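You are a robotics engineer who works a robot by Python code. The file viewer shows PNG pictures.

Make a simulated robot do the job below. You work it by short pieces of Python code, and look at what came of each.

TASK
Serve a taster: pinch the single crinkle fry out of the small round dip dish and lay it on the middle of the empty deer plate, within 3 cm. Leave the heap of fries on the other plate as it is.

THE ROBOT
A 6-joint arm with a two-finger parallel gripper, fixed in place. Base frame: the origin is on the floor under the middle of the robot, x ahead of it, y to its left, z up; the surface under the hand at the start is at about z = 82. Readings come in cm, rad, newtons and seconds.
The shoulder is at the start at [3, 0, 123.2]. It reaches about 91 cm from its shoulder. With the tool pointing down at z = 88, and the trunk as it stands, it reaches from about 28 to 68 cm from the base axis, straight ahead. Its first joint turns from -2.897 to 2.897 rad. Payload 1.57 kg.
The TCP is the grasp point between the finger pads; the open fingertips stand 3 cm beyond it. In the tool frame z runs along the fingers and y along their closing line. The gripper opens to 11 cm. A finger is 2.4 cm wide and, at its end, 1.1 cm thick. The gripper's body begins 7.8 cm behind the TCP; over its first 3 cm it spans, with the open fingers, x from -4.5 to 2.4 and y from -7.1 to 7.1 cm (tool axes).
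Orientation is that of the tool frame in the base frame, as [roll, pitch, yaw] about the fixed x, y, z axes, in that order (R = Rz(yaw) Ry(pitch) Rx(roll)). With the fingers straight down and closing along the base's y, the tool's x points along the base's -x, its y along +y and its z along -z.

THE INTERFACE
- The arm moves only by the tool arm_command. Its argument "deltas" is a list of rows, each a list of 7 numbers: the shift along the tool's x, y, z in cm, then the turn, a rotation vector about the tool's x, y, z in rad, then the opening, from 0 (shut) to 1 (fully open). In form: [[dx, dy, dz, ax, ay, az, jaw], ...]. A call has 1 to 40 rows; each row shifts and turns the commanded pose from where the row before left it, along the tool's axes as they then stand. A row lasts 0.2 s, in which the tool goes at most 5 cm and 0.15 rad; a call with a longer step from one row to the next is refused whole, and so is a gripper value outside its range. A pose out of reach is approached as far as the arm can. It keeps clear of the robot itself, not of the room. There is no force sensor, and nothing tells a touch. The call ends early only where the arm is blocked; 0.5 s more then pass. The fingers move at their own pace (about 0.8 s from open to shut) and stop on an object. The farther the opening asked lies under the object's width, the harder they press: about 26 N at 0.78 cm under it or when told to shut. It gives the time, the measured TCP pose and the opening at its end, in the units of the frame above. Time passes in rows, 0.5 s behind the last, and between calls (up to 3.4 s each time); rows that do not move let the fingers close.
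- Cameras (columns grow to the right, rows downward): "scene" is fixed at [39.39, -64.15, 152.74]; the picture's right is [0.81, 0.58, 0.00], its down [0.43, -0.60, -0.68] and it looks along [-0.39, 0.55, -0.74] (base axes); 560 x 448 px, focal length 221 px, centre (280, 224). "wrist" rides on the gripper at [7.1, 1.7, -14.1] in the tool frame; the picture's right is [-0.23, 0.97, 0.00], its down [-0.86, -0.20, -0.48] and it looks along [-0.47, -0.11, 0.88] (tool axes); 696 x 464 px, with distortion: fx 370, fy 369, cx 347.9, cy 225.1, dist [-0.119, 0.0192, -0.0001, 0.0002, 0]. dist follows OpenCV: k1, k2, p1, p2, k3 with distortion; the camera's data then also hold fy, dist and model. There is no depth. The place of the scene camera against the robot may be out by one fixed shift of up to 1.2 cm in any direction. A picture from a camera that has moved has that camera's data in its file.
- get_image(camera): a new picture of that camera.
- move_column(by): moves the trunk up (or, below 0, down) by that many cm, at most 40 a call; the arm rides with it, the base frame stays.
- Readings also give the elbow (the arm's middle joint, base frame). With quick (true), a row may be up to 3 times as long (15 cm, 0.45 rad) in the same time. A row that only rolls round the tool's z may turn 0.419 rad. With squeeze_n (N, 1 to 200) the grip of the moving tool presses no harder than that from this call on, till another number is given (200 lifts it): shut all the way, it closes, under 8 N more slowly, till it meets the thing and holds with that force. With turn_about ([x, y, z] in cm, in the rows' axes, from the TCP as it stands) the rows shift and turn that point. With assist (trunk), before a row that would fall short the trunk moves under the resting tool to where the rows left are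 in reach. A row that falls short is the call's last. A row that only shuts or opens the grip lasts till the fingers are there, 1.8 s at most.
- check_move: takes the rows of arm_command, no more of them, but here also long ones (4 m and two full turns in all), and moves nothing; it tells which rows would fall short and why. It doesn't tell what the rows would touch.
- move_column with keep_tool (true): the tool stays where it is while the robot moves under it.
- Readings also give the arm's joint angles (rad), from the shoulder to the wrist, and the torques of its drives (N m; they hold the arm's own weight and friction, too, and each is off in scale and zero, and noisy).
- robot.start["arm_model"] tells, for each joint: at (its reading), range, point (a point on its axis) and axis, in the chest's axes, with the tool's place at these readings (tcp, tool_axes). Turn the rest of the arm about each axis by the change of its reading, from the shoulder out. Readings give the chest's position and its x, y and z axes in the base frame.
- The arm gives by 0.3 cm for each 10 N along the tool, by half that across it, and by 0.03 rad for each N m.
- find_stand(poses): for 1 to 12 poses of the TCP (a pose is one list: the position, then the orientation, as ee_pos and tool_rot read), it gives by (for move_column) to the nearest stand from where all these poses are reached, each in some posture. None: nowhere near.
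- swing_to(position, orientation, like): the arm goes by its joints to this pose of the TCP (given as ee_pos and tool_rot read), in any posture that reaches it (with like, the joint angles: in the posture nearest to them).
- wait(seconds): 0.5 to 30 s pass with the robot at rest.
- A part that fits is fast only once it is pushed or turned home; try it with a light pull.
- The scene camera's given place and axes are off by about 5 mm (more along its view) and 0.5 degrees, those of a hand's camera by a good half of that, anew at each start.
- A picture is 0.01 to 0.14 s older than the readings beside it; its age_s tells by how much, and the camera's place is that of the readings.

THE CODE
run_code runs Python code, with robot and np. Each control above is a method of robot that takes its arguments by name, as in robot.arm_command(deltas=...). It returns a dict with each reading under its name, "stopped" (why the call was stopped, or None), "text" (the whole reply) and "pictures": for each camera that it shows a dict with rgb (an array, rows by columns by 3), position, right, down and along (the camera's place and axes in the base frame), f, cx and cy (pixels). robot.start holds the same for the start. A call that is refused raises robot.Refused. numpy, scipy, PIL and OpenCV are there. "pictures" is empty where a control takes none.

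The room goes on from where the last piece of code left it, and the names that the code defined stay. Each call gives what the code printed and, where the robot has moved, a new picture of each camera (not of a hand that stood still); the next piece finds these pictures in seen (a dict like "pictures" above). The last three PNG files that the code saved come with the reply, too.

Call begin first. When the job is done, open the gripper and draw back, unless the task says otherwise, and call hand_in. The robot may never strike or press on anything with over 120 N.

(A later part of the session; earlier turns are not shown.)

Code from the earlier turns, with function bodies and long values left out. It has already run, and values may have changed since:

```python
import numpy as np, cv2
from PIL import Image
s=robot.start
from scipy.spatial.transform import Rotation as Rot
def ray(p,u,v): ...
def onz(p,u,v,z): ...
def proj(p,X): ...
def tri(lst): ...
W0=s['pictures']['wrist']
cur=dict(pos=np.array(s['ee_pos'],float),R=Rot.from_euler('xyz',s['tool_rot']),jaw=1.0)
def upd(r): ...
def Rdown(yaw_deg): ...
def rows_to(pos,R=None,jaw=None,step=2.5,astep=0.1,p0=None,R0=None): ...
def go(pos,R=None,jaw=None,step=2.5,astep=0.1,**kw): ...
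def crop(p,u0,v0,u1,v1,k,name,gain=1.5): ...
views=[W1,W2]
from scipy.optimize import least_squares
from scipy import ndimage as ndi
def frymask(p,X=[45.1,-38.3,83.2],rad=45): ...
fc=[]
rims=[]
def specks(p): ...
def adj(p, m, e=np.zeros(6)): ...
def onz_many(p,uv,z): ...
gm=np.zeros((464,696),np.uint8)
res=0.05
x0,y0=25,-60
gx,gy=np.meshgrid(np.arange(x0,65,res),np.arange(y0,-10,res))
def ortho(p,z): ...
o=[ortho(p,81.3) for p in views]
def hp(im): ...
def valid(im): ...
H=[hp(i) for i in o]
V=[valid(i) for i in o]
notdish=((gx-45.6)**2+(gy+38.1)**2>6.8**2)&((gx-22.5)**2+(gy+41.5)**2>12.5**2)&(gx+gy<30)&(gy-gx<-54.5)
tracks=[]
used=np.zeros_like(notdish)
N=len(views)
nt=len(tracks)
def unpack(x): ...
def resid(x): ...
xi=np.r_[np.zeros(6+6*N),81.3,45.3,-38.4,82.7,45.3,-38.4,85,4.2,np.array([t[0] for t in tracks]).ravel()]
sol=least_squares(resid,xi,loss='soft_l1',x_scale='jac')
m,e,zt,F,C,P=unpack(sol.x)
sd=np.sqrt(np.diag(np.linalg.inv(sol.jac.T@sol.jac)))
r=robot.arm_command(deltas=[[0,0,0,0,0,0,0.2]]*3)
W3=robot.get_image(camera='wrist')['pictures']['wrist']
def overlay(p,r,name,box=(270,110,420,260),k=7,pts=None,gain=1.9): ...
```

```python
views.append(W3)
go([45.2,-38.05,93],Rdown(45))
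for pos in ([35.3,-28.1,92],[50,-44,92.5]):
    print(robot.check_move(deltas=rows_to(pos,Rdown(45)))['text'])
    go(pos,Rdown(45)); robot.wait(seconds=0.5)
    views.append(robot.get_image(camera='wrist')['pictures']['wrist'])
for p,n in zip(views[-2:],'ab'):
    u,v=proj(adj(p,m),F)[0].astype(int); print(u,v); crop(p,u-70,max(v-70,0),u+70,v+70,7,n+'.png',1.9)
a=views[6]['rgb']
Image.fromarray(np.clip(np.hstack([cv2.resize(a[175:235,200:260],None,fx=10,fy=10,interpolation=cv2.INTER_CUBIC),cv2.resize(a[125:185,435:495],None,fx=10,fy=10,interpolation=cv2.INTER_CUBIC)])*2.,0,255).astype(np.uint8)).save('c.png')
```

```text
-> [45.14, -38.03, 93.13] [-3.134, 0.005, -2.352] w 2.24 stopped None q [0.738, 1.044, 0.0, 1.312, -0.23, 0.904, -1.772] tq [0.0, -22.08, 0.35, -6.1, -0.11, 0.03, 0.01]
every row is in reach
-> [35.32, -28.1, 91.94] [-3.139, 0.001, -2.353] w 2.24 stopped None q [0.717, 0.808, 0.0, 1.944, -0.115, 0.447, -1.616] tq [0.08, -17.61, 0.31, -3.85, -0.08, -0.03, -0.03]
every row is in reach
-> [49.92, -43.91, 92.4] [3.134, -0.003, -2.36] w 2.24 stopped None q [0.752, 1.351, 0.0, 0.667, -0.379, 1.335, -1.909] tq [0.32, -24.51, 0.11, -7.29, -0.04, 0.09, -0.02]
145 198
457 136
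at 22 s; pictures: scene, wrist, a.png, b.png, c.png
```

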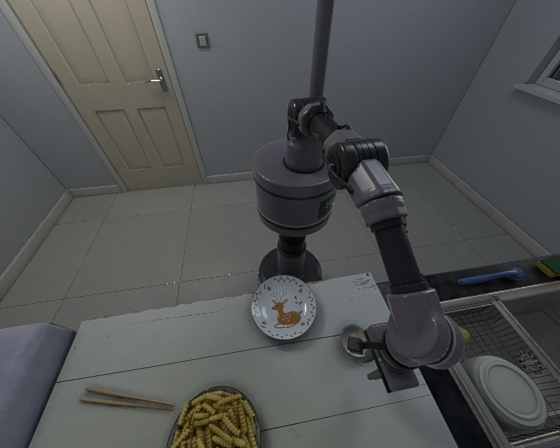

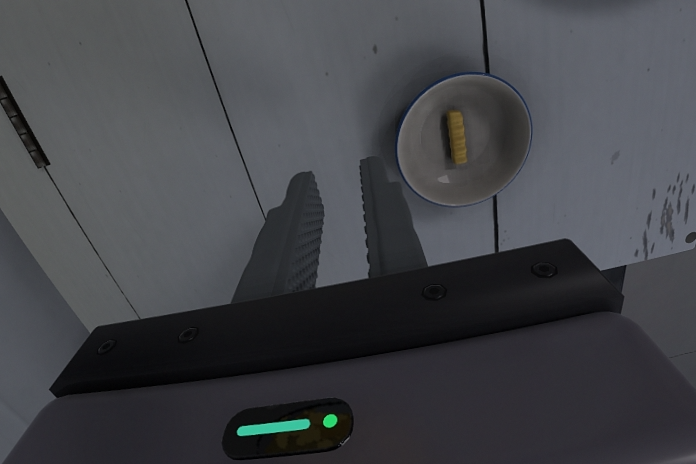

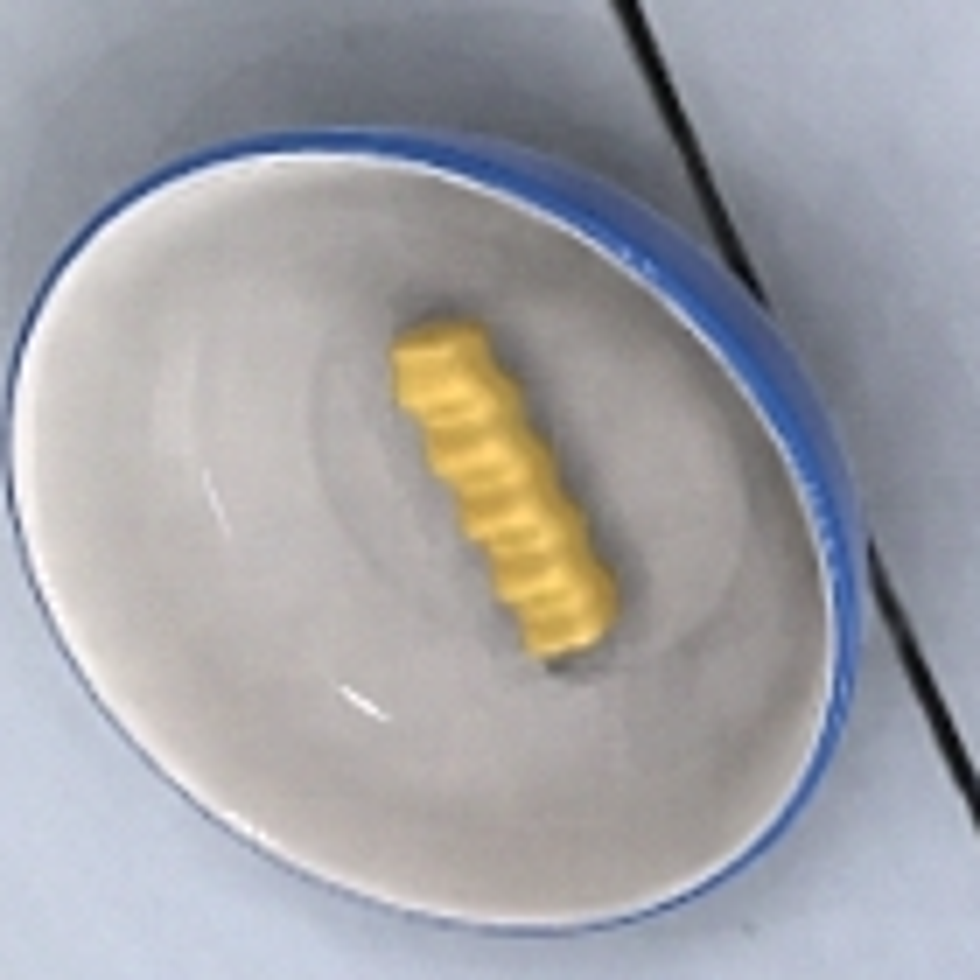

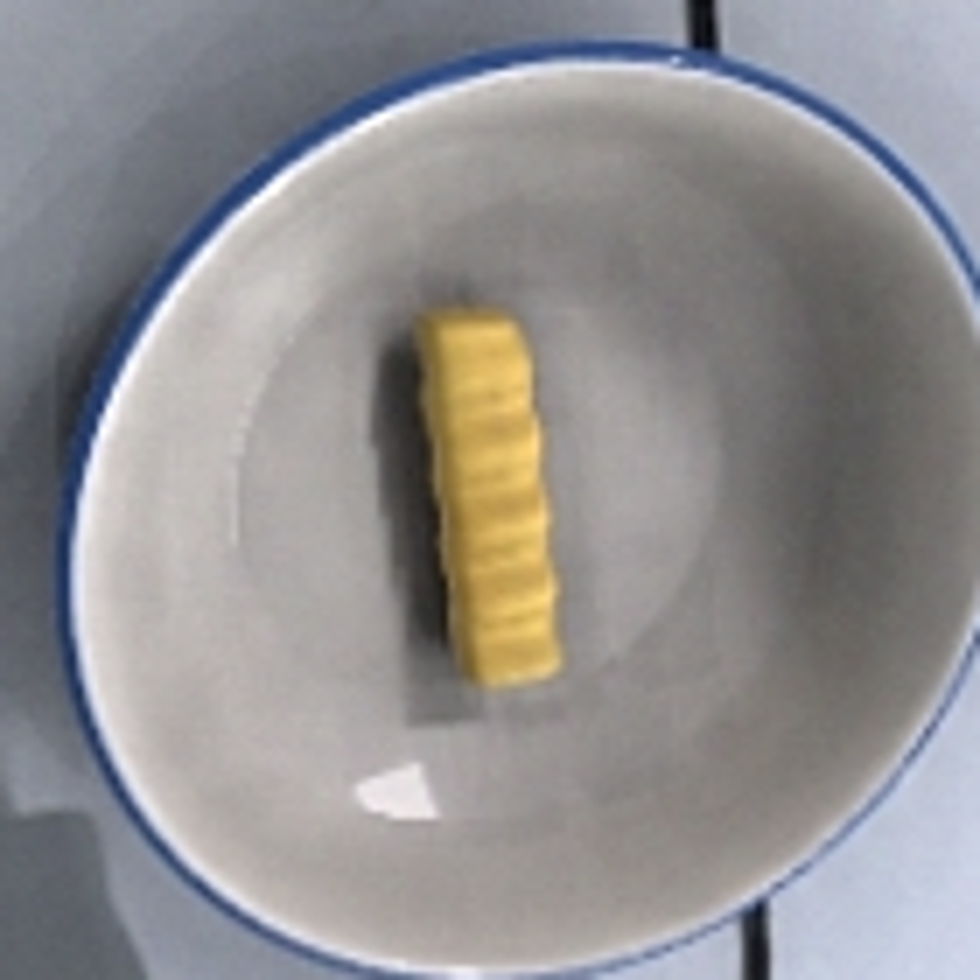

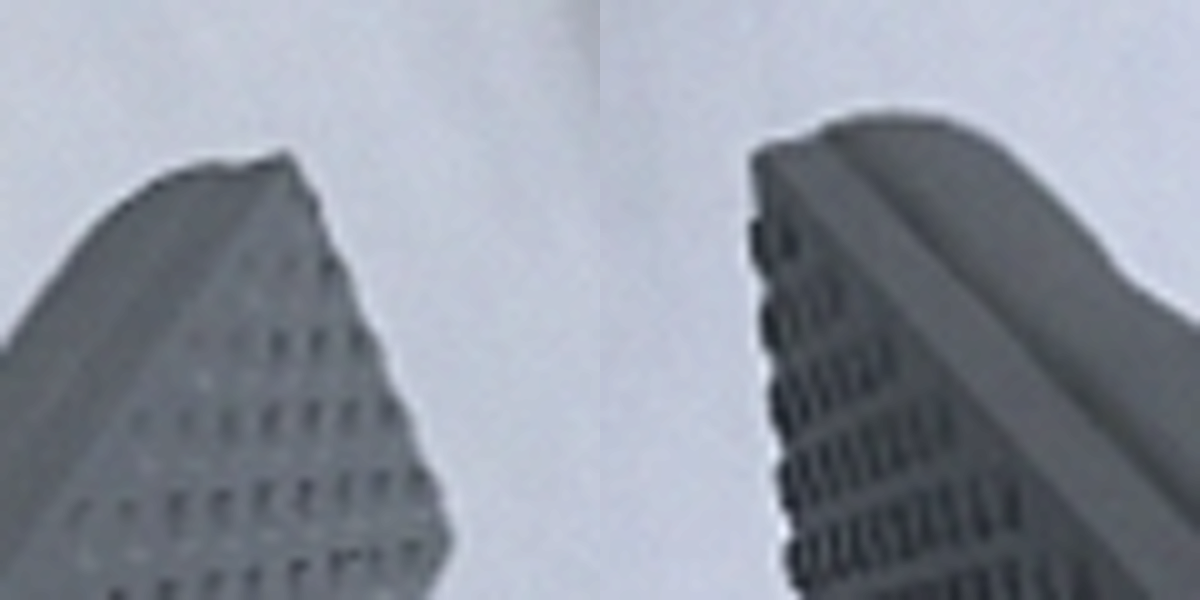

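```python
N=len(views);print(N)
fc=fc[:7];rims=rims[:7]
for j in range(7,N):
    p=views[j];mk=frymask(adj(p,m),F);yy,xx=np.nonzero(mk);fc.append((xx.mean(),yy.mean()))
    im=p['rgb'].astype(float);u,v=fc[-1];Y,Xx=np.mgrid[:464,:696]
    b=(im[...,2]-im[...,0])/(im.sum(2)+10)
    mm=(b>0.17)&((Xx-u)**2+(Y-v)**2<90**2)&(im[...,2]>45)
    rims.append(np.c_[Xx[mm],Y[mm]][:0 if j==8 else None])
o=[ortho(adj(p,m),zt) for p in views];H=[hp(i) for i in o];V=[valid(i) for i in o]
def ortho_valid_fix(j): pass
tracks=[];used=np.zeros_like(notdish)
for ref in [1,6,2,3,8,9]:
    mask=(V[ref]&notdish&~used).astype(np.uint8)
    pts=cv2.goodFeaturesToTrack(H[ref],60,0.002,20,mask=mask,blockSize=7)
    for (u,v) in pts[:,0].astype(int):
        if u<30 or v<30 or u>770 or v>970: continue
        T=H[ref][v-12:v+13,u-12:u+13]; ob={}
        for j in range(N):
            if not V[j][v,u]: continue
            c=cv2.matchTemplate(H[j][v-22:v+23,u-22:u+23],T,cv2.TM_CCOEFF_NORMED)
            b,a=np.unravel_index(c.argmax(),c.shape)
            c2=c.copy();c2[max(0,b-4):b+5,max(0,a-4):a+5]=-1
            if c.max()>0.7 and c2.max()<c.max()-0.15 and 0<a<20 and 0<b<20:
                da=.5*(c[b,a-1]-c[b,a+1])/(c[b,a-1]-2*c[b,a]+c[b,a+1]);db=.5*(c[b-1,a]-c[b+1,a])/(c[b-1,a]-2*c[b,a]+c[b+1,a])
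                ob[j]=proj(adj(views[j],m),[x0+res*(u+a+da-10),y0+res*(v+b+db-10),zt])[0]
        if len(ob)>=4:
            tracks.append(((x0+res*u,y0+res*v),ob)); used[v-15:v+15,u-15:u+15]=True
nt=len(tracks);print(nt,[sum(j in t[1] for t in tracks) for j in range(N)])
fl={8:np.array([(315,420),(325,365),(330,510),(380,585),(745,520),(730,585),(690,635)])/7+[74.5,127.5],
    9:np.array([(238,500),(243,440),(262,380),(295,338),(720,460),(700,560),(660,625),(705,390)])/7+[386.5,65.5],
    1:np.array([(245,180),(255,125),(262,255),(578,190),(565,255),(530,310),(565,125)])/5+[249.5,59.5],
    0:np.array([(305,470),(330,560),(400,625),(715,440),(700,360),(660,310)])/8+[269.5,79.5]}
# camera in tool frame
Rt=Rot.from_euler('xyz',s['tool_rot']);ct=dict(W0)
ct['position']=Rt.inv().apply(W0['position']-np.array(s['ee_pos']))
for k in('right','down','along'): ct[k]=Rt.inv().apply(W0[k])
print(ct['position'])
fo=[(1,-10.99/2,(228.3,189.5)),(1,10.99/2,(449.6,139.5)),(1,-1.12,(310.9,170.9)),(1,1.12,(359.5,159.8)),(-1,-10.99/2,(245,229))]
def resid2(x):
    g=x[:7];x=x[7:]
    m,e,zt,F,C,P=unpack(x);out=[m[:3]/0.25,m[3:]/0.005,(e[:,:3]/0.04).ravel(),(e[:,3:]/0.002).ravel(),[(g[4]-1.15)/0.1,(g[5]-3)/0.05,g[6]/0.1]]
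    q=adj(ct,m)
    for sx,y,uv in fo: out.append((proj(q,[sx*g[4],y+np.sign(y)*g[6],g[5]])[0]-uv)/0.5)
    for j,p in enumerate(views):
        q=adj(p,m,e[j])
        idx=[i for i in range(nt) if j in tracks[i][1]]
        if idx: out.append(((proj(q,np.c_[P[idx],np.full(len(idx),zt)])-np.array([tracks[i][1][j] for i in idx]))/0.4).ravel())
        out.append((proj(q,F)[0]-fc[j])/0.5)
        if len(rims[j]):
            X=onz_many(q,rims[j][::10],C[2]); out.append((np.linalg.norm(X[:,:2]-C[:2],axis=1)-C[3])/0.1)
        if j in fl:
            X=onz_many(q,fl[j],g[2]); out.append((np.linalg.norm(X[:,:2]-g[:2],axis=1)-g[3])/0.06)
    return np.concatenate(out)
xi=np.r_[45.2,-38,82.6,2.2,1.15,3,0,m,np.zeros(6*N),zt,F,C,np.array([t[0] for t in tracks]).ravel()]
sol=least_squares(resid2,xi,loss='soft_l1',x_scale='jac',max_nfev=40)
g=sol.x[:7];m,e,zt,F,C,P=unpack(sol.x[7:])
print('floor/finger',g,'\nmount',m,'\ntable',zt,'fry',F,'rim',C,'rms',np.sqrt(np.mean(sol.fun**2)))
sd=np.sqrt(np.diag(np.linalg.inv(sol.jac.T@sol.jac)));print(sd[:13],sd[13+6*N:21+6*N])
for j in (1,6,7):
    q=adj(views[j],m,e[j]);mk=frymask(q,F);yy,xx=np.nonzero(mk);X=onz_many(q,np.c_[xx,yy],F[2]+.2)[:,:2]
    w,vv=np.linalg.eigh(np.cov(X.T));print(np.sqrt(12*w),np.degrees(np.arctan2(vv[1,1],vv[0,1]))%180)
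```

```text
10
28 [14, 22, 10, 15, 19, 1, 21, 19, 14, 16]
[  7.137    1.7682 -14.0743]
floor/finger [ 45.2542 -38.103   82.7603   2.3135   1.1771   3.0003   0.096 ] 
mount [ 0.2834  0.1516  0.0576 -0.0037 -0.0005  0.0043] 
table 81.95084806856038 fry [ 45.2148 -38.1423  83.2358] rim [ 45.2382 -38.1222  84.9136   4.1724] rms 0.7511415706189829
[0.0599 0.0367 0.1267 0.016  0.0192 0.0492 0.0208 0.0367 0.0544 0.0961 0.0024 0.0019 0.0023] [0.1219 0.049  0.0334 0.1249 0.0472 0.0326 0.123  0.0166]
[0.8846 3.4036] 45.07272508586314
[0.88   3.4701] 45.098568324629454
[0.8911 3.4879] 44.95981591578189
at 22 s; pictures: none, as the robot has not moved
```

```python
go([45.22,-38.14,92],Rdown(45),jaw=0.18,step=2)
go([45.22,-38.14,89],Rdown(45),step=1)
r=go([45.22,-38.14,87.5],Rdown(45),step=0.5)
r=robot.wait(seconds=0.5);upd(r);print(r['ee_pos'],r['tool_rot'],r['width'])
W4=robot.get_image(camera='wrist')['pictures']['wrist']
overlay(W4,r,'a.png',pts=[F])
mk=frymask(adj(W4,m),F);yy,xx=np.nonzero(mk)
X=onz(adj(W4,m),xx.mean(),yy.mean(),F[2]);print(X,cur['R'].inv().apply(X-cur['pos']))
```

```text
-> [45.15, -38.25, 91.95] [-3.138, -0.002, -2.361] w 1.95 stopped None q [0.737, 1.077, 0.0, 1.283, -0.243, 0.906, -1.754] tq [0.44, -21.37, 0.61, -6.19, -0.12, 0.07, -0.03]
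-> [45.25, -38.02, 89.1] [-3.141, -0.002, -2.352] w 1.95 stopped None q [0.735, 1.141, 0.0, 1.255, -0.232, 0.867, -1.751] tq [0.64, -22.89, 0.12, -5.84, 0.04, -0.08, 0.03]
-> [45.38, -38.33, 87.49] [-3.141, 0.002, -2.355] w 1.95 stopped None q [0.737, 1.182, 0.0, 1.227, -0.22, 0.852, -1.749] tq [0.36, -22.56, 0.24, -5.73, -0.08, -0.09, 0.05]
[45.39, -38.32, 87.5] [-3.139, 0.002, -2.355] 1.95
[ 45.2072 -38.3169  83.2358] [0.1355 0.1427 4.2636]
at 26 s; pictures: scene, wrist, a.png
```

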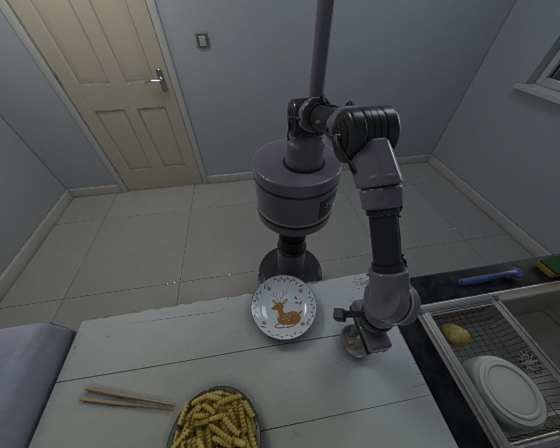

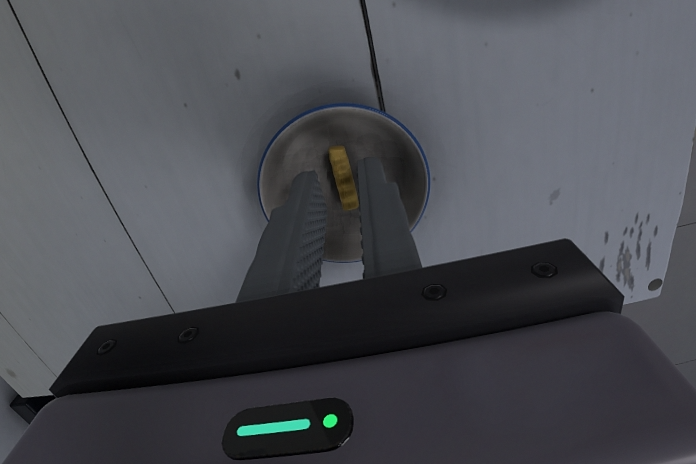

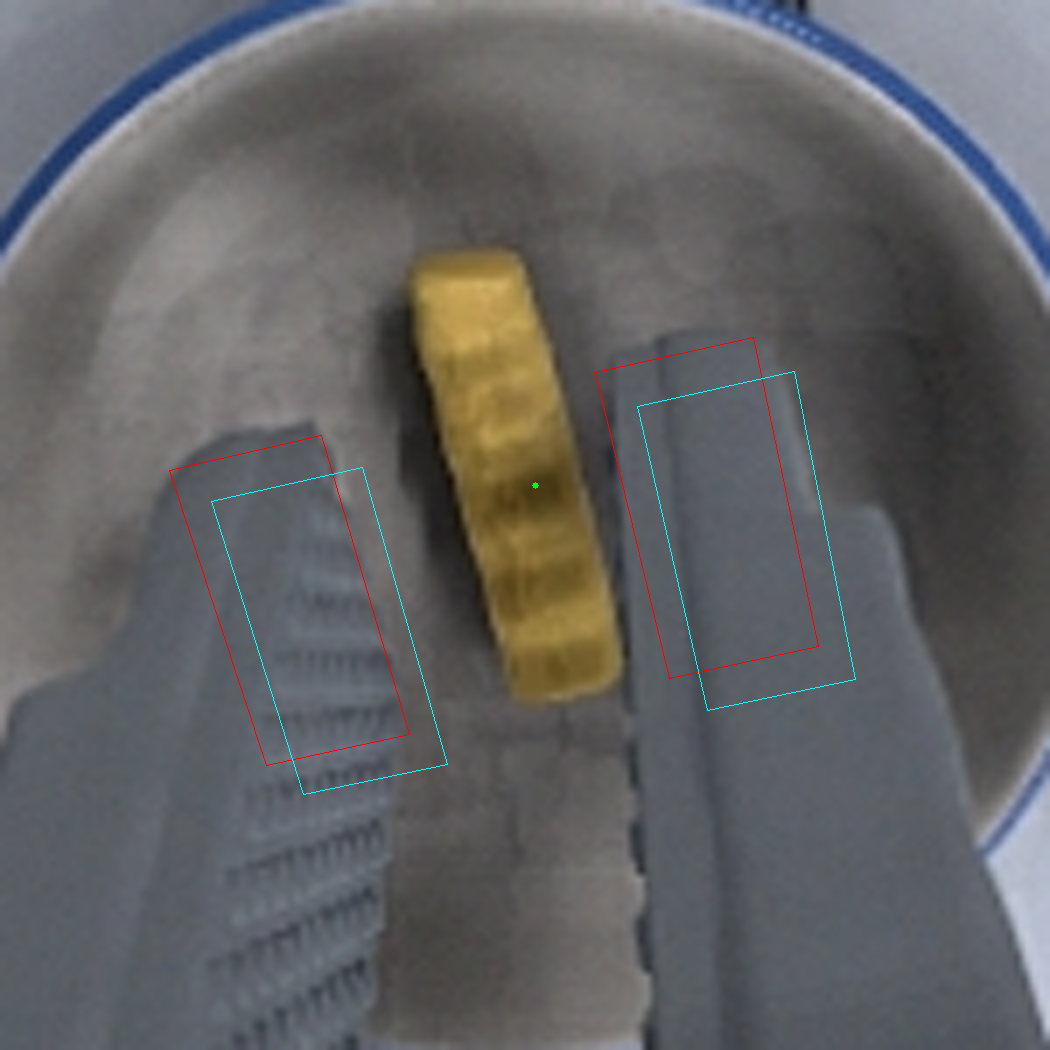

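```python
r=robot.arm_command(deltas=[[0.0,0.035,0.3,0,0,0,0.18]]*3+[[0,0,0.2,0,0,0,0.18]]*3+[[0,0,0,0,0,0,0.18]]*2);upd(r);print(r['text'])
W5=robot.get_image(camera='wrist')['pictures']['wrist']
overlay(W5,r,'a.png',pts=[F],gain=2.3)
mk=frymask(adj(W5,m),F);yy,xx=np.nonzero(mk)
X=onz(adj(W5,m),xx.mean(),yy.mean(),F[2]);print(X,cur['R'].inv().apply(X-cur['pos']))
```

```text
clock: 27.7
ee_pos: [45.11, -38.21, 85.96]
tool_rot: [-3.141, 0.002, -2.355]
width: 1.95
joint angles: [0.738, 1.211, 0.0, 1.218, -0.213, 0.827, -1.742]
joint torques: [0.4, -23.27, 0.23, -5.43, 0.01, -0.06, 0.0]
elbow: [27.88, -22.46, 132.22]
joints allow a turn about the tool's z of: [4.712, -1.222]
trunk travel left (down, up): [-22.5, 36.5]
chest position: [-0.03, 0.06, 123.19]
chest axes: [[1.0, 0.0, 0.0], [0.0, 1.0, 0.0], [0.0, 0.0, 1.0]]
[ 45.1924 -38.1632  83.2358] [-0.0859 -0.0237  2.7244]
at 28 s; pictures: scene, wrist, a.png
```

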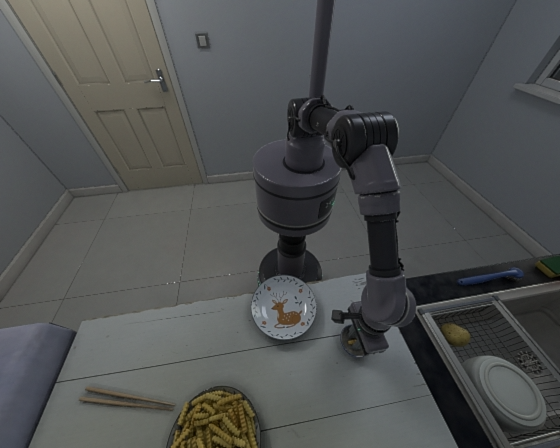

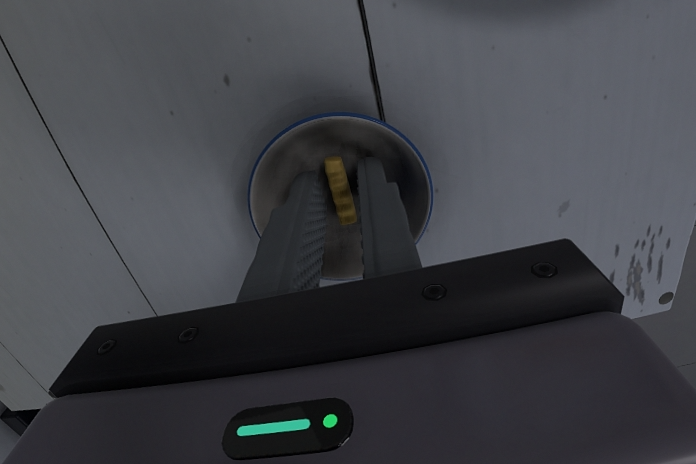

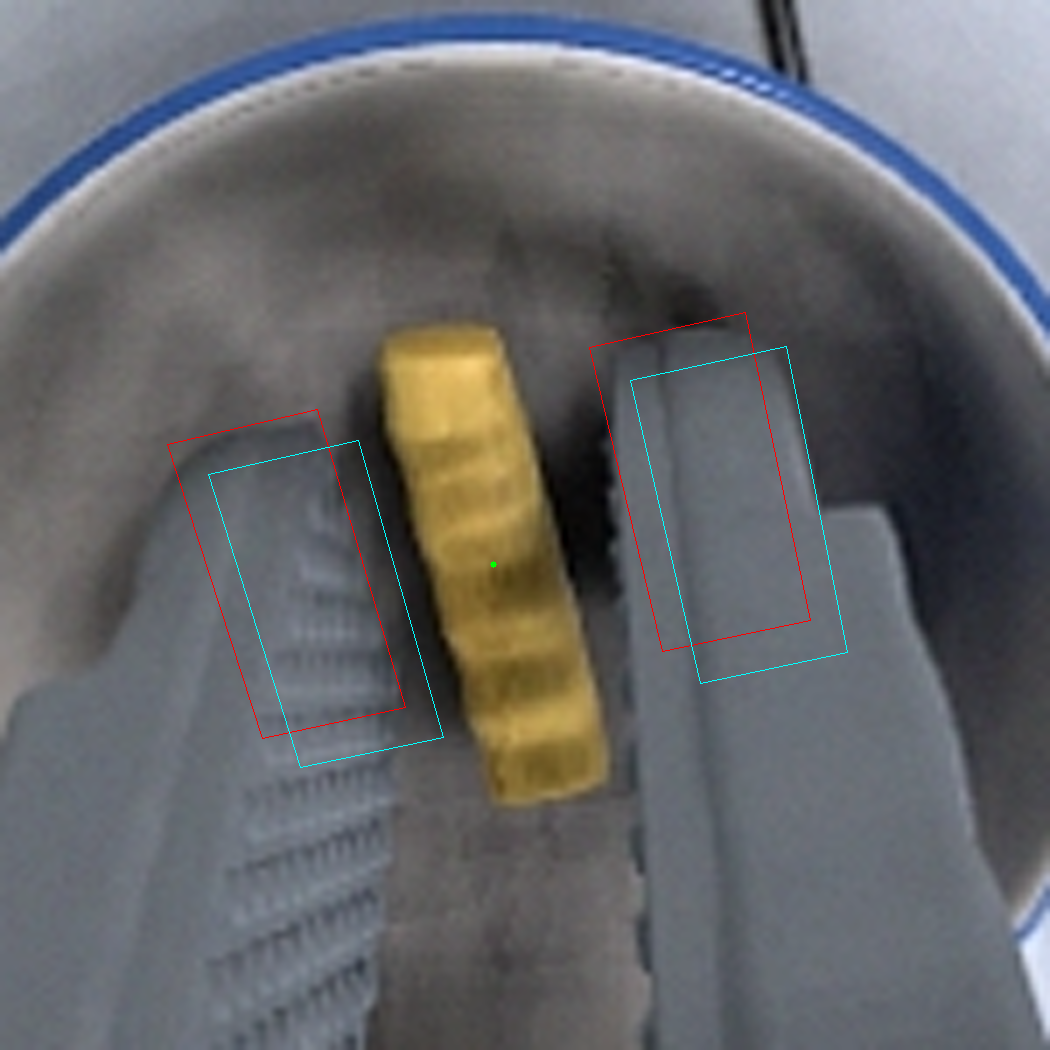

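```python
r=robot.arm_command(deltas=[[0,0,0,0,0,0,0.0]]*6,squeeze_n=3);upd(r);cur['jaw']=0.0;print(r['clock'],r['ee_pos'],r['width'],r['stopped'])
r=robot.wait(seconds=1);upd(r);print(r['ee_pos'],r['width'])
W6=robot.get_image(camera='wrist')['pictures']['wrist']
overlay(W6,r,'a.png',pts=[F],gain=2.3)
```

```text
31.5 [45.11, -38.21, 85.96] 0.83 None
[45.11, -38.21, 85.96] 0.83
at 33 s; pictures: scene, wrist, a.png
```

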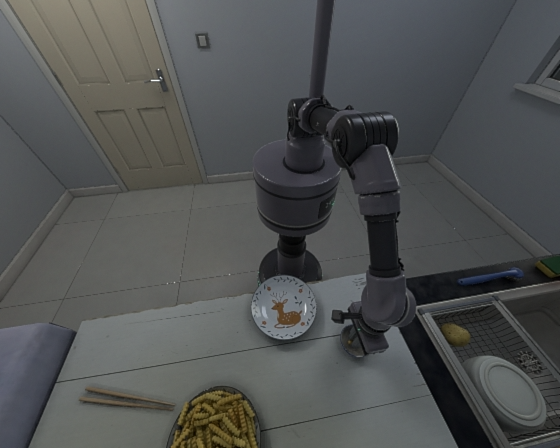

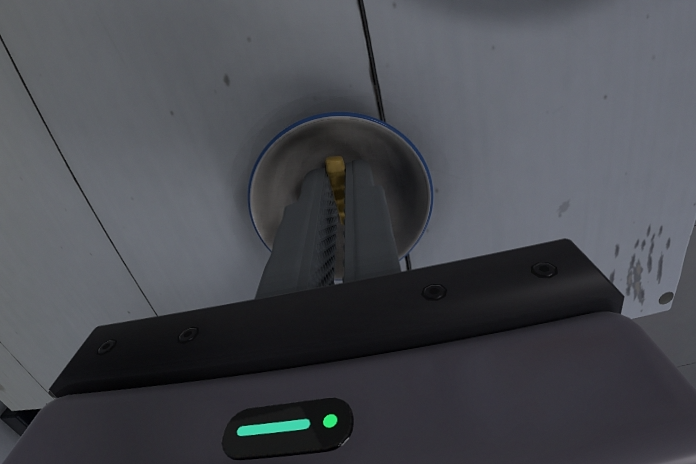

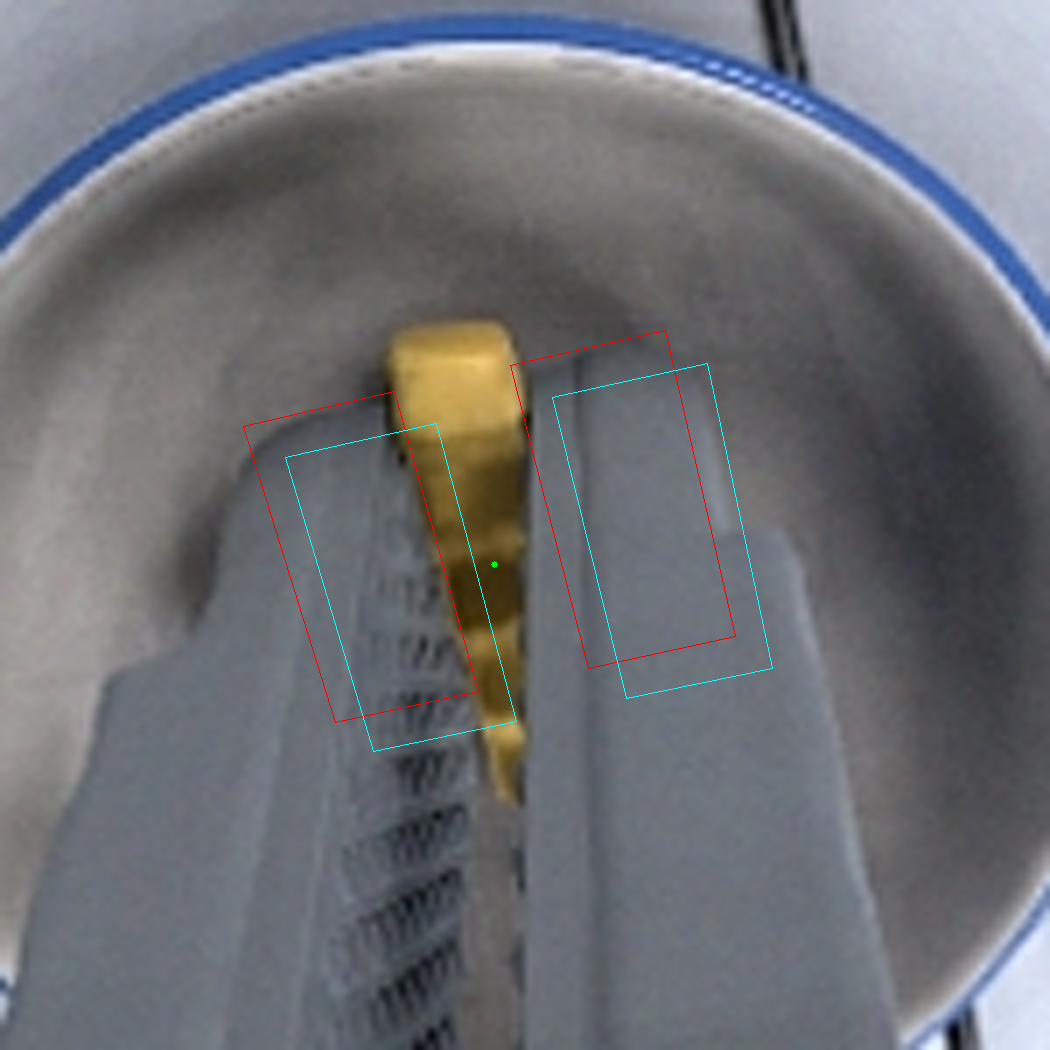

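```python
r=robot.arm_command(deltas=[[0,0,-0.3,0,0,0,0.0]]*3+[[0,0,-0.8,0,0,0,0.0]]*8);upd(r);print(r['ee_pos'],r['width'],r['stopped'])
W7=robot.get_image(camera='wrist')['pictures']['wrist']
overlay(W7,r,'a.png',gain=2.0)
```

```text
[45.23, -38.28, 93.42] 0.83 None
at 35 s; pictures: scene, wrist, a.png
```

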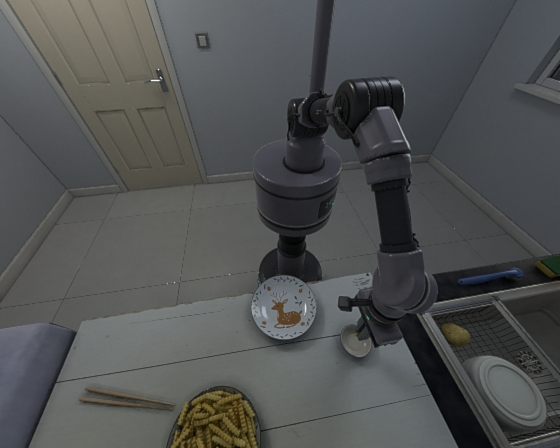

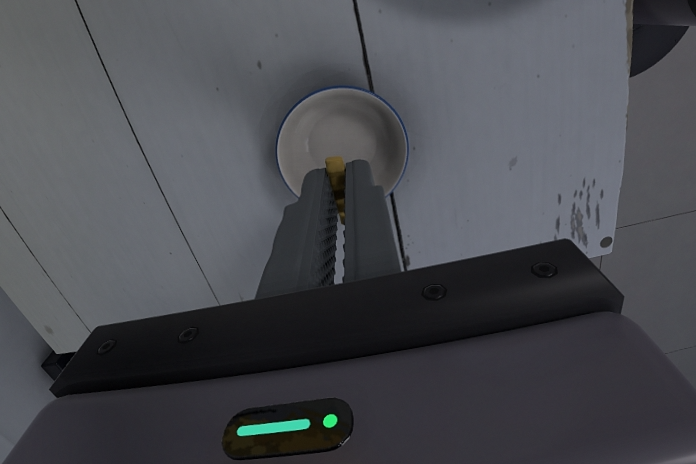

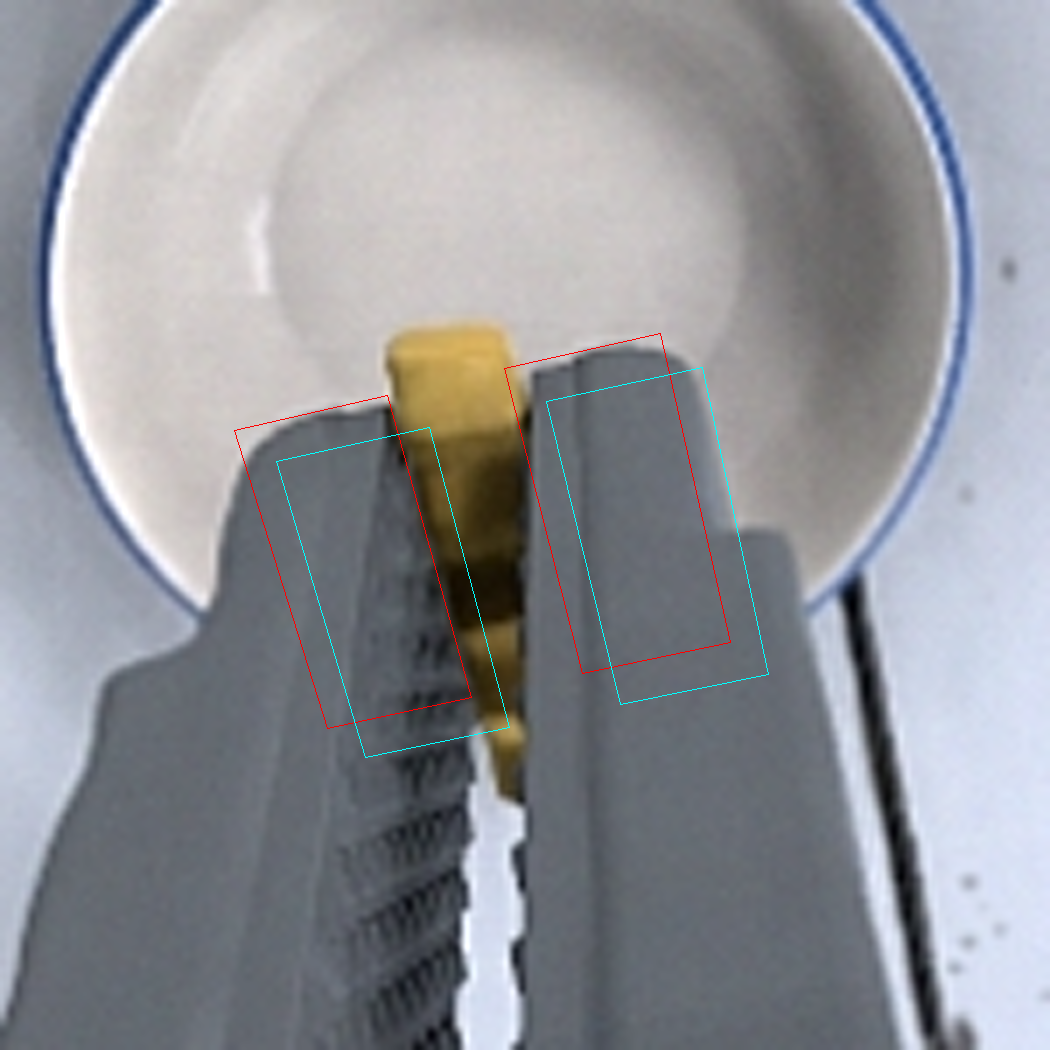

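```python
pv=[W0]
for pos in ([29,-36,97],[28.5,-45,96],[19.5,-37,96],[23,-41,95]):
    rows=rows_to(pos,Rdown(45),step=1.5)
    t=robot.check_move(deltas=rows)['text']
    if 'every row' not in t: print(t);break
    go(pos,Rdown(45),step=1.5); robot.wait(seconds=0.5)
    pv.append(robot.get_image(camera='wrist')['pictures']['wrist'])
Image.fromarray(np.vstack([np.hstack([pv[1]['rgb'],pv[2]['rgb']]),np.hstack([pv[3]['rgb'],pv[4]['rgb']])])).save('a.png')
```

```text
-> [28.96, -36.0, 96.87] [3.14, -0.001, -2.356] w 0.83 stopped None q [0.948, 0.716, 0.0, 1.899, -0.157, 0.611, -1.888] tq [0.1, -17.88, 0.29, -4.39, -0.06, -0.03, -0.02]
-> [28.38, -44.98, 95.94] [-3.138, 0.0, -2.356] w 0.83 stopped None q [1.056, 0.873, 0.0, 1.58, -0.204, 0.796, -2.053] tq [0.76, -20.75, 0.13, -5.49, 0.01, 0.0, 0.02]
-> [19.63, -37.19, 96.12] [3.139, 0.003, -2.356] w 0.83 stopped None q [1.15, 0.674, 0.0, 2.04, -0.124, 0.497, -2.065] tq [-0.08, -16.23, 0.36, -4.15, -0.05, 0.03, 0.04]
-> [22.84, -40.93, 94.95] [3.139, 0.003, -2.356] w 0.83 stopped None q [1.119, 0.78, 0.0, 1.845, -0.15, 0.6, -2.059] tq [0.64, -18.55, 0.39, -4.45, 0.04, -0.01, 0.01]
at 45 s; pictures: scene, wrist, a.png
```

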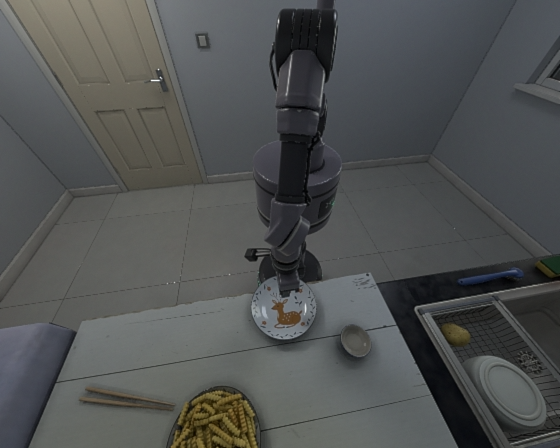

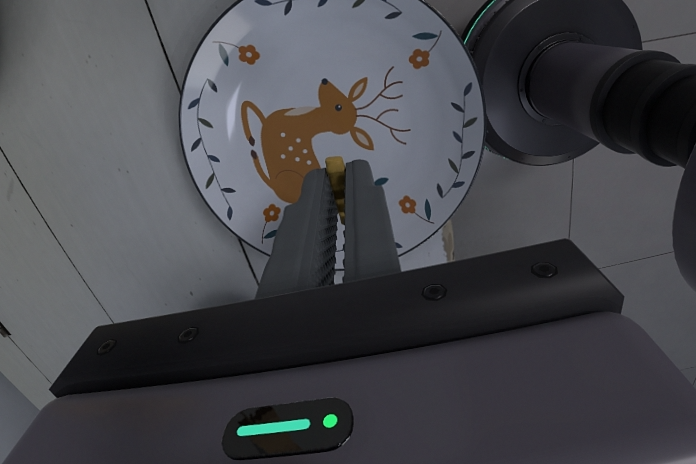

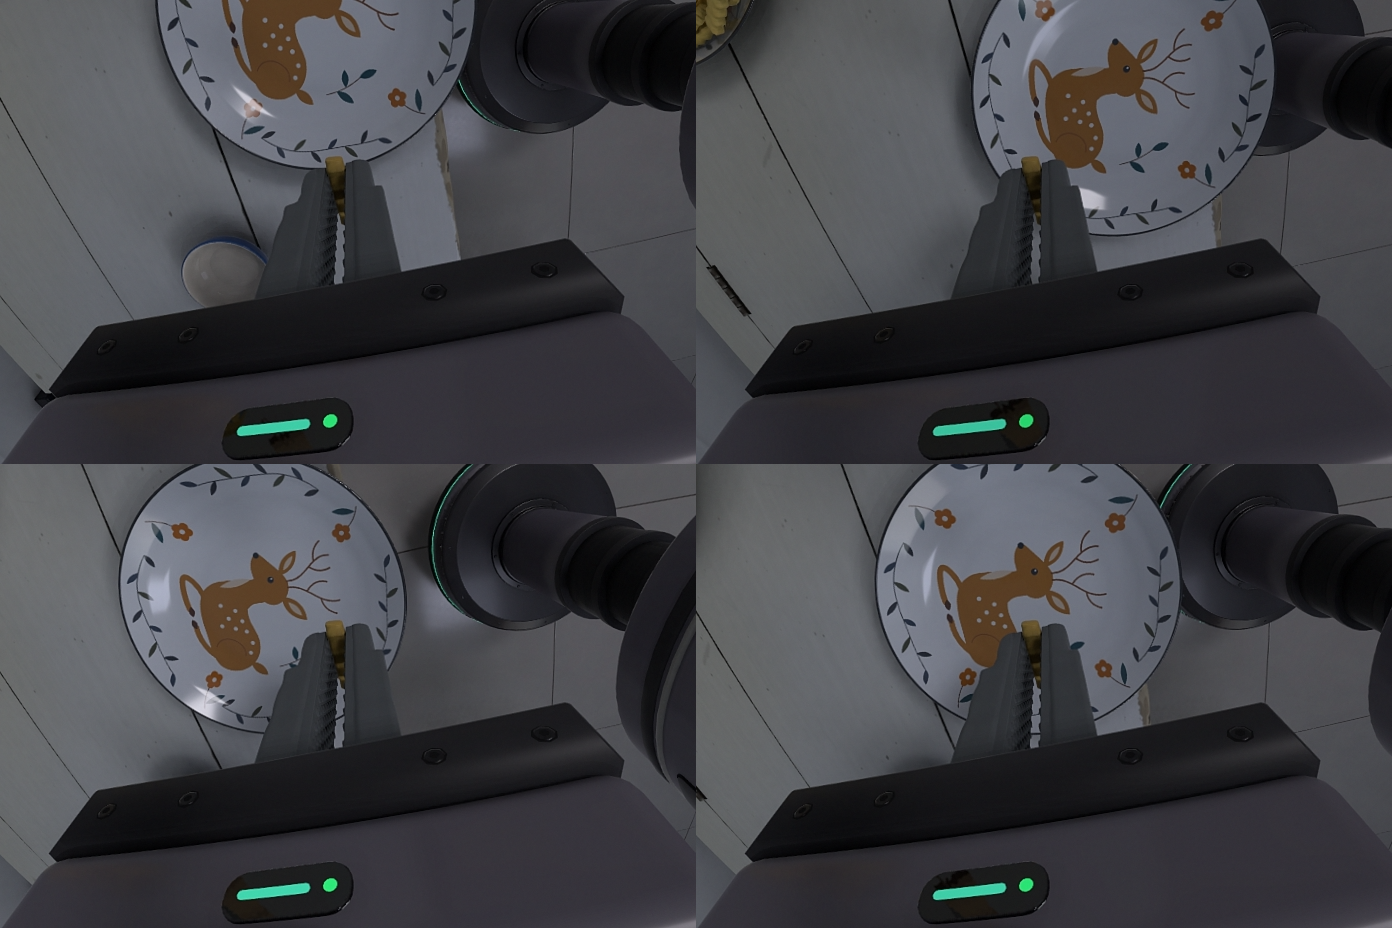

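```python
qs=[adj(p,m) for p in pv]
gm2=np.zeros((464,696),np.uint8)
cv2.fillPoly(gm2,[np.array([(0,464),(40,385),(85,315),(250,290),(280,200),(300,165),(322,150),(372,152),(388,190),(405,262),(580,232),(630,300),(696,350),(696,464)])],1)
px,py=np.meshgrid(np.arange(10,35,0.04),np.arange(-54,-29,0.04))
def ortho2(p,z,g_):
    uv=proj(p,np.c_[px.ravel(),py.ravel(),np.full(px.size,z)]).astype(np.float32).reshape(*px.shape,2)
    return cv2.remap(p['rgb'],uv[...,0],uv[...,1],cv2.INTER_CUBIC)*cv2.remap(1-g_,uv[...,0],uv[...,1],cv2.INTER_NEAREST)[...,None]
Z=82.8
oo=[ortho2(q,Z,gm if i==0 else gm2) for i,q in enumerate(qs)]
HH=[hp(i) for i in oo];VV=[valid(i) for i in oo]
pts=cv2.goodFeaturesToTrack(HH[0],40,0.02,18,mask=(((px-22.3)**2+(py+41.5)**2)<7.5**2).astype(np.uint8),blockSize=7)
out=[]
for u,v in pts[:,0].astype(int):
    T=HH[0][v-14:v+15,u-14:u+15];ob=[]
    for j in range(5):
        if not VV[j][v,u]: continue
        c=cv2.matchTemplate(HH[j][v-34:v+35,u-34:u+35],T,cv2.TM_CCOEFF_NORMED);b,a=np.unravel_index(c.argmax(),c.shape)
        if c.max()>0.75: ob.append((qs[j],*proj(qs[j],[10+.04*(u+a-20),-54+.04*(v+b-20),Z])[0]))
    if len(ob)>=4:
        X,rs=tri(ob);out.append([*X,np.abs(rs).max(),len(ob)])
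out=np.array(out)
# rim
def rimpts(q,g_,c0=(22.3,-41.5),z=84.5):
    L=[];gr=q['rgb'].astype(np.float32).mean(2)
    for a in np.radians(np.arange(0,360,6)):
        rr=np.arange(8.5,11.5,0.02);X=np.c_[c0[0]+rr*np.cos(a),c0[1]+rr*np.sin(a),np.full(len(rr),z)]
        uv=proj(q,X)
        if uv.min()<2 or uv[:,0].max()>693 or uv[:,1].max()>461 or g_[uv[:,1].astype(int),uv[:,0].astype(int)].any(): continue
        pr=ndi.map_coordinates(gr,[uv[:,1],uv[:,0]],order=1);d=np.gradient(ndi.gaussian_filter1d(pr,2))
        idx=np.nonzero(d<0.45*d.min())[0]; k=idx[-1]; k0=max(0,k-10); k=k0+d[k0:k+1].argmin();L.append(uv[k])
    return np.array(L)
rp=[rimpts(q,gm if i==0 else gm2) for i,q in enumerate(qs)]
f=lambda x:np.concatenate([np.linalg.norm(onz_many(q,r_,x[2])[:,:2]-x[:2],axis=1)-x[3] for q,r_ in zip(qs,rp)])
so=least_squares(f,[22.3,-41.5,84.5,10],loss='cauchy',f_scale=0.1);PC=so.x;print('rim',PC,np.median(np.abs(so.fun)))
rad=np.linalg.norm(out[:,:2]-PC[:2],axis=1);print(np.c_[rad,out][rad.argsort()].round(2))
Image.fromarray(np.clip(np.hstack([oo[0],oo[2],oo[4]])*1.6,0,255).astype(np.uint8)).save('a.png')
```

```text
rim [ 23.075  -41.685   85.2589   9.9937] 0.025892720163373184
[[  1.67  21.76 -40.65  82.56   1.9    4.  ]
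 [  1.96  21.24 -42.37  82.53   1.8    4.  ]
 [  2.21  21.88 -43.55  82.54   1.8    4.  ]
 [  2.31  20.88 -40.99  82.59   1.9    4.  ]
 [  2.44  25.28 -42.75  82.6    1.8    4.  ]
 [  2.6   20.48 -41.63  82.58   1.9    4.  ]
 [  2.63  24.84 -43.63  82.62   1.9    5.  ]
 [  2.83  25.88 -42.07  82.61   1.8    4.  ]
 [  3.25  20.6  -39.57  82.58   1.8    4.  ]
 [  3.28  26.09 -42.97  82.61   2.2    4.  ]
 [  3.35  25.66 -43.82  82.58   1.8    5.  ]
 [  3.52  26.57 -41.24  82.61   2.1    4.  ]
 [  3.62  25.01 -44.75  82.58   1.8    5.  ]
 [  3.79  20.19 -44.15  82.57   1.8    4.  ]
 [  4.16  26.5  -44.04  82.6    2.2    5.  ]
 [  4.24  20.66 -38.2   82.64   1.8    5.  ]
 [  4.31  27.33 -41.04  82.62   2.1    4.  ]
 [  4.49  18.58 -41.73  82.56   1.8    4.  ]
 [  4.51  18.82 -40.18  82.57   1.9    4.  ]
 [  4.85  19.27 -38.69  82.57   1.9    4.  ]
 [  4.99  24.54 -46.45  82.56   1.8    4.  ]
 [  5.29  20.95 -36.84  82.69   1.7    4.  ]
 [  5.46  28.4  -40.47  82.74   1.9    4.  ]
 [  5.52  18.24 -39.03  82.66   1.8    4.  ]
 [  5.52  19.91 -37.17  82.6    1.9    5.  ]
 [  5.97  17.49 -39.57  82.74   1.7    4.  ]
 [  5.99  28.54 -44.14  82.69   1.1    5.  ]
 [  6.13  17.03 -40.68  82.67   1.9    4.  ]
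 [  6.15  27.26 -46.2   82.77   1.8    5.  ]
 [  6.31  24.55 -47.82  82.78   2.     4.  ]
 [  7.18  24.53 -34.66  83.34   1.7    4.  ]
 [  7.61  15.76 -39.6   83.29   2.1    4.  ]]
at 45 s; pictures: a.png
```

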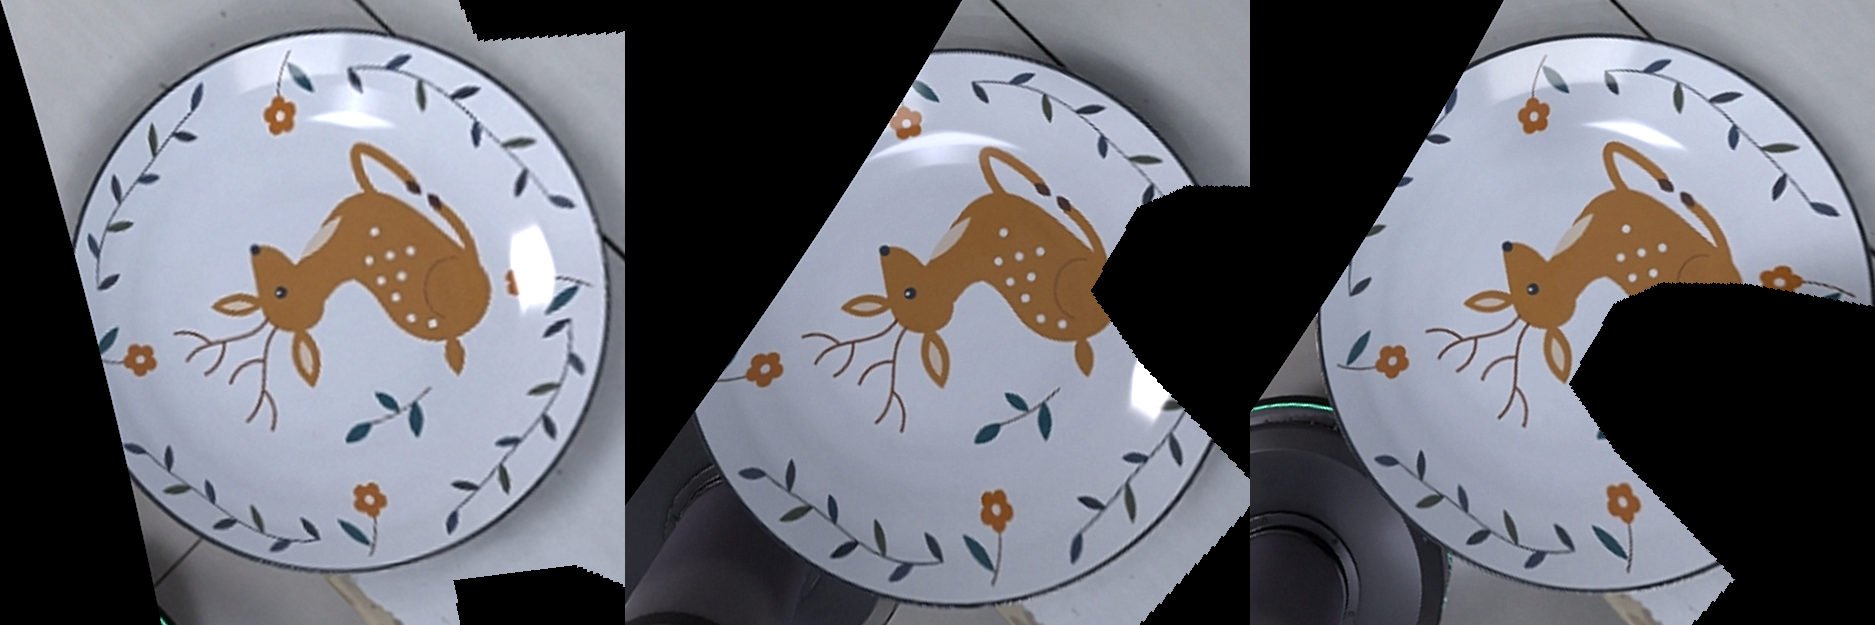

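```python
go([23.07,-41.69,89.5],Rdown(45),step=1.0)
r=go([23.07,-41.69,86.9],Rdown(45),step=0.5)
r=robot.wait(seconds=0.5);upd(r);print(r['ee_pos'],r['width'])
W8=robot.get_image(camera='wrist')['pictures']['wrist']
def floorcheck(W):
    q=adj(W,m);o8=ortho2(q,82.57,gm2);h8=hp(o8);v8=valid(o8);h0=hp(ortho2(qs[0],82.57,gm));A=[];B=[]
    for u,v in pts[:,0].astype(int):
        X=np.array([10+.04*u,-54+.04*v])
        if not v8[v,u] or np.linalg.norm(X-PC[:2])>5.3: continue
        c=cv2.matchTemplate(h8[v-34:v+35,u-34:u+35],h0[v-14:v+15,u-14:u+15],cv2.TM_CCOEFF_NORMED);b,a=np.unravel_index(c.argmax(),c.shape)
        if c.max()>0.75: A.append(X);B.append(proj(q,[10+.04*(u+a-20),-54+.04*(v+b-20),82.57])[0])
    A=np.array(A);B=np.array(B)
    so=least_squares(lambda x:(onz_many(q,B,x[2])[:,:2]-A-x[:2]).ravel(),[0,0,82.6],loss='soft_l1',f_scale=0.03)
    print('n',len(A),'shift,z',so.x,np.abs(so.fun).max())
floorcheck(W8)
overlay(W8,r,'a.png',gain=1.8)
```

```text
-> [23.06, -41.59, 89.47] [-3.14, 0.001, -2.357] w 0.83 stopped None q [1.121, 0.922, 0.0, 1.782, -0.124, 0.506, -2.039] tq [0.7, -19.78, 0.39, -4.02, 0.04, -0.03, -0.02]
-> [23.24, -41.63, 87.01] [3.141, -0.007, -2.358] w 0.83 stopped None q [1.115, 0.986, 0.0, 1.756, -0.133, 0.461, -2.002] tq [0.28, -19.75, 0.24, -3.88, -0.05, -0.07, 0.0]
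[23.24, -41.62, 87.02] 0.83
n 11 shift,z [ 0.056   0.1548 82.5991] 0.022614443041076737
at 49 s; pictures: scene, wrist, a.png
```

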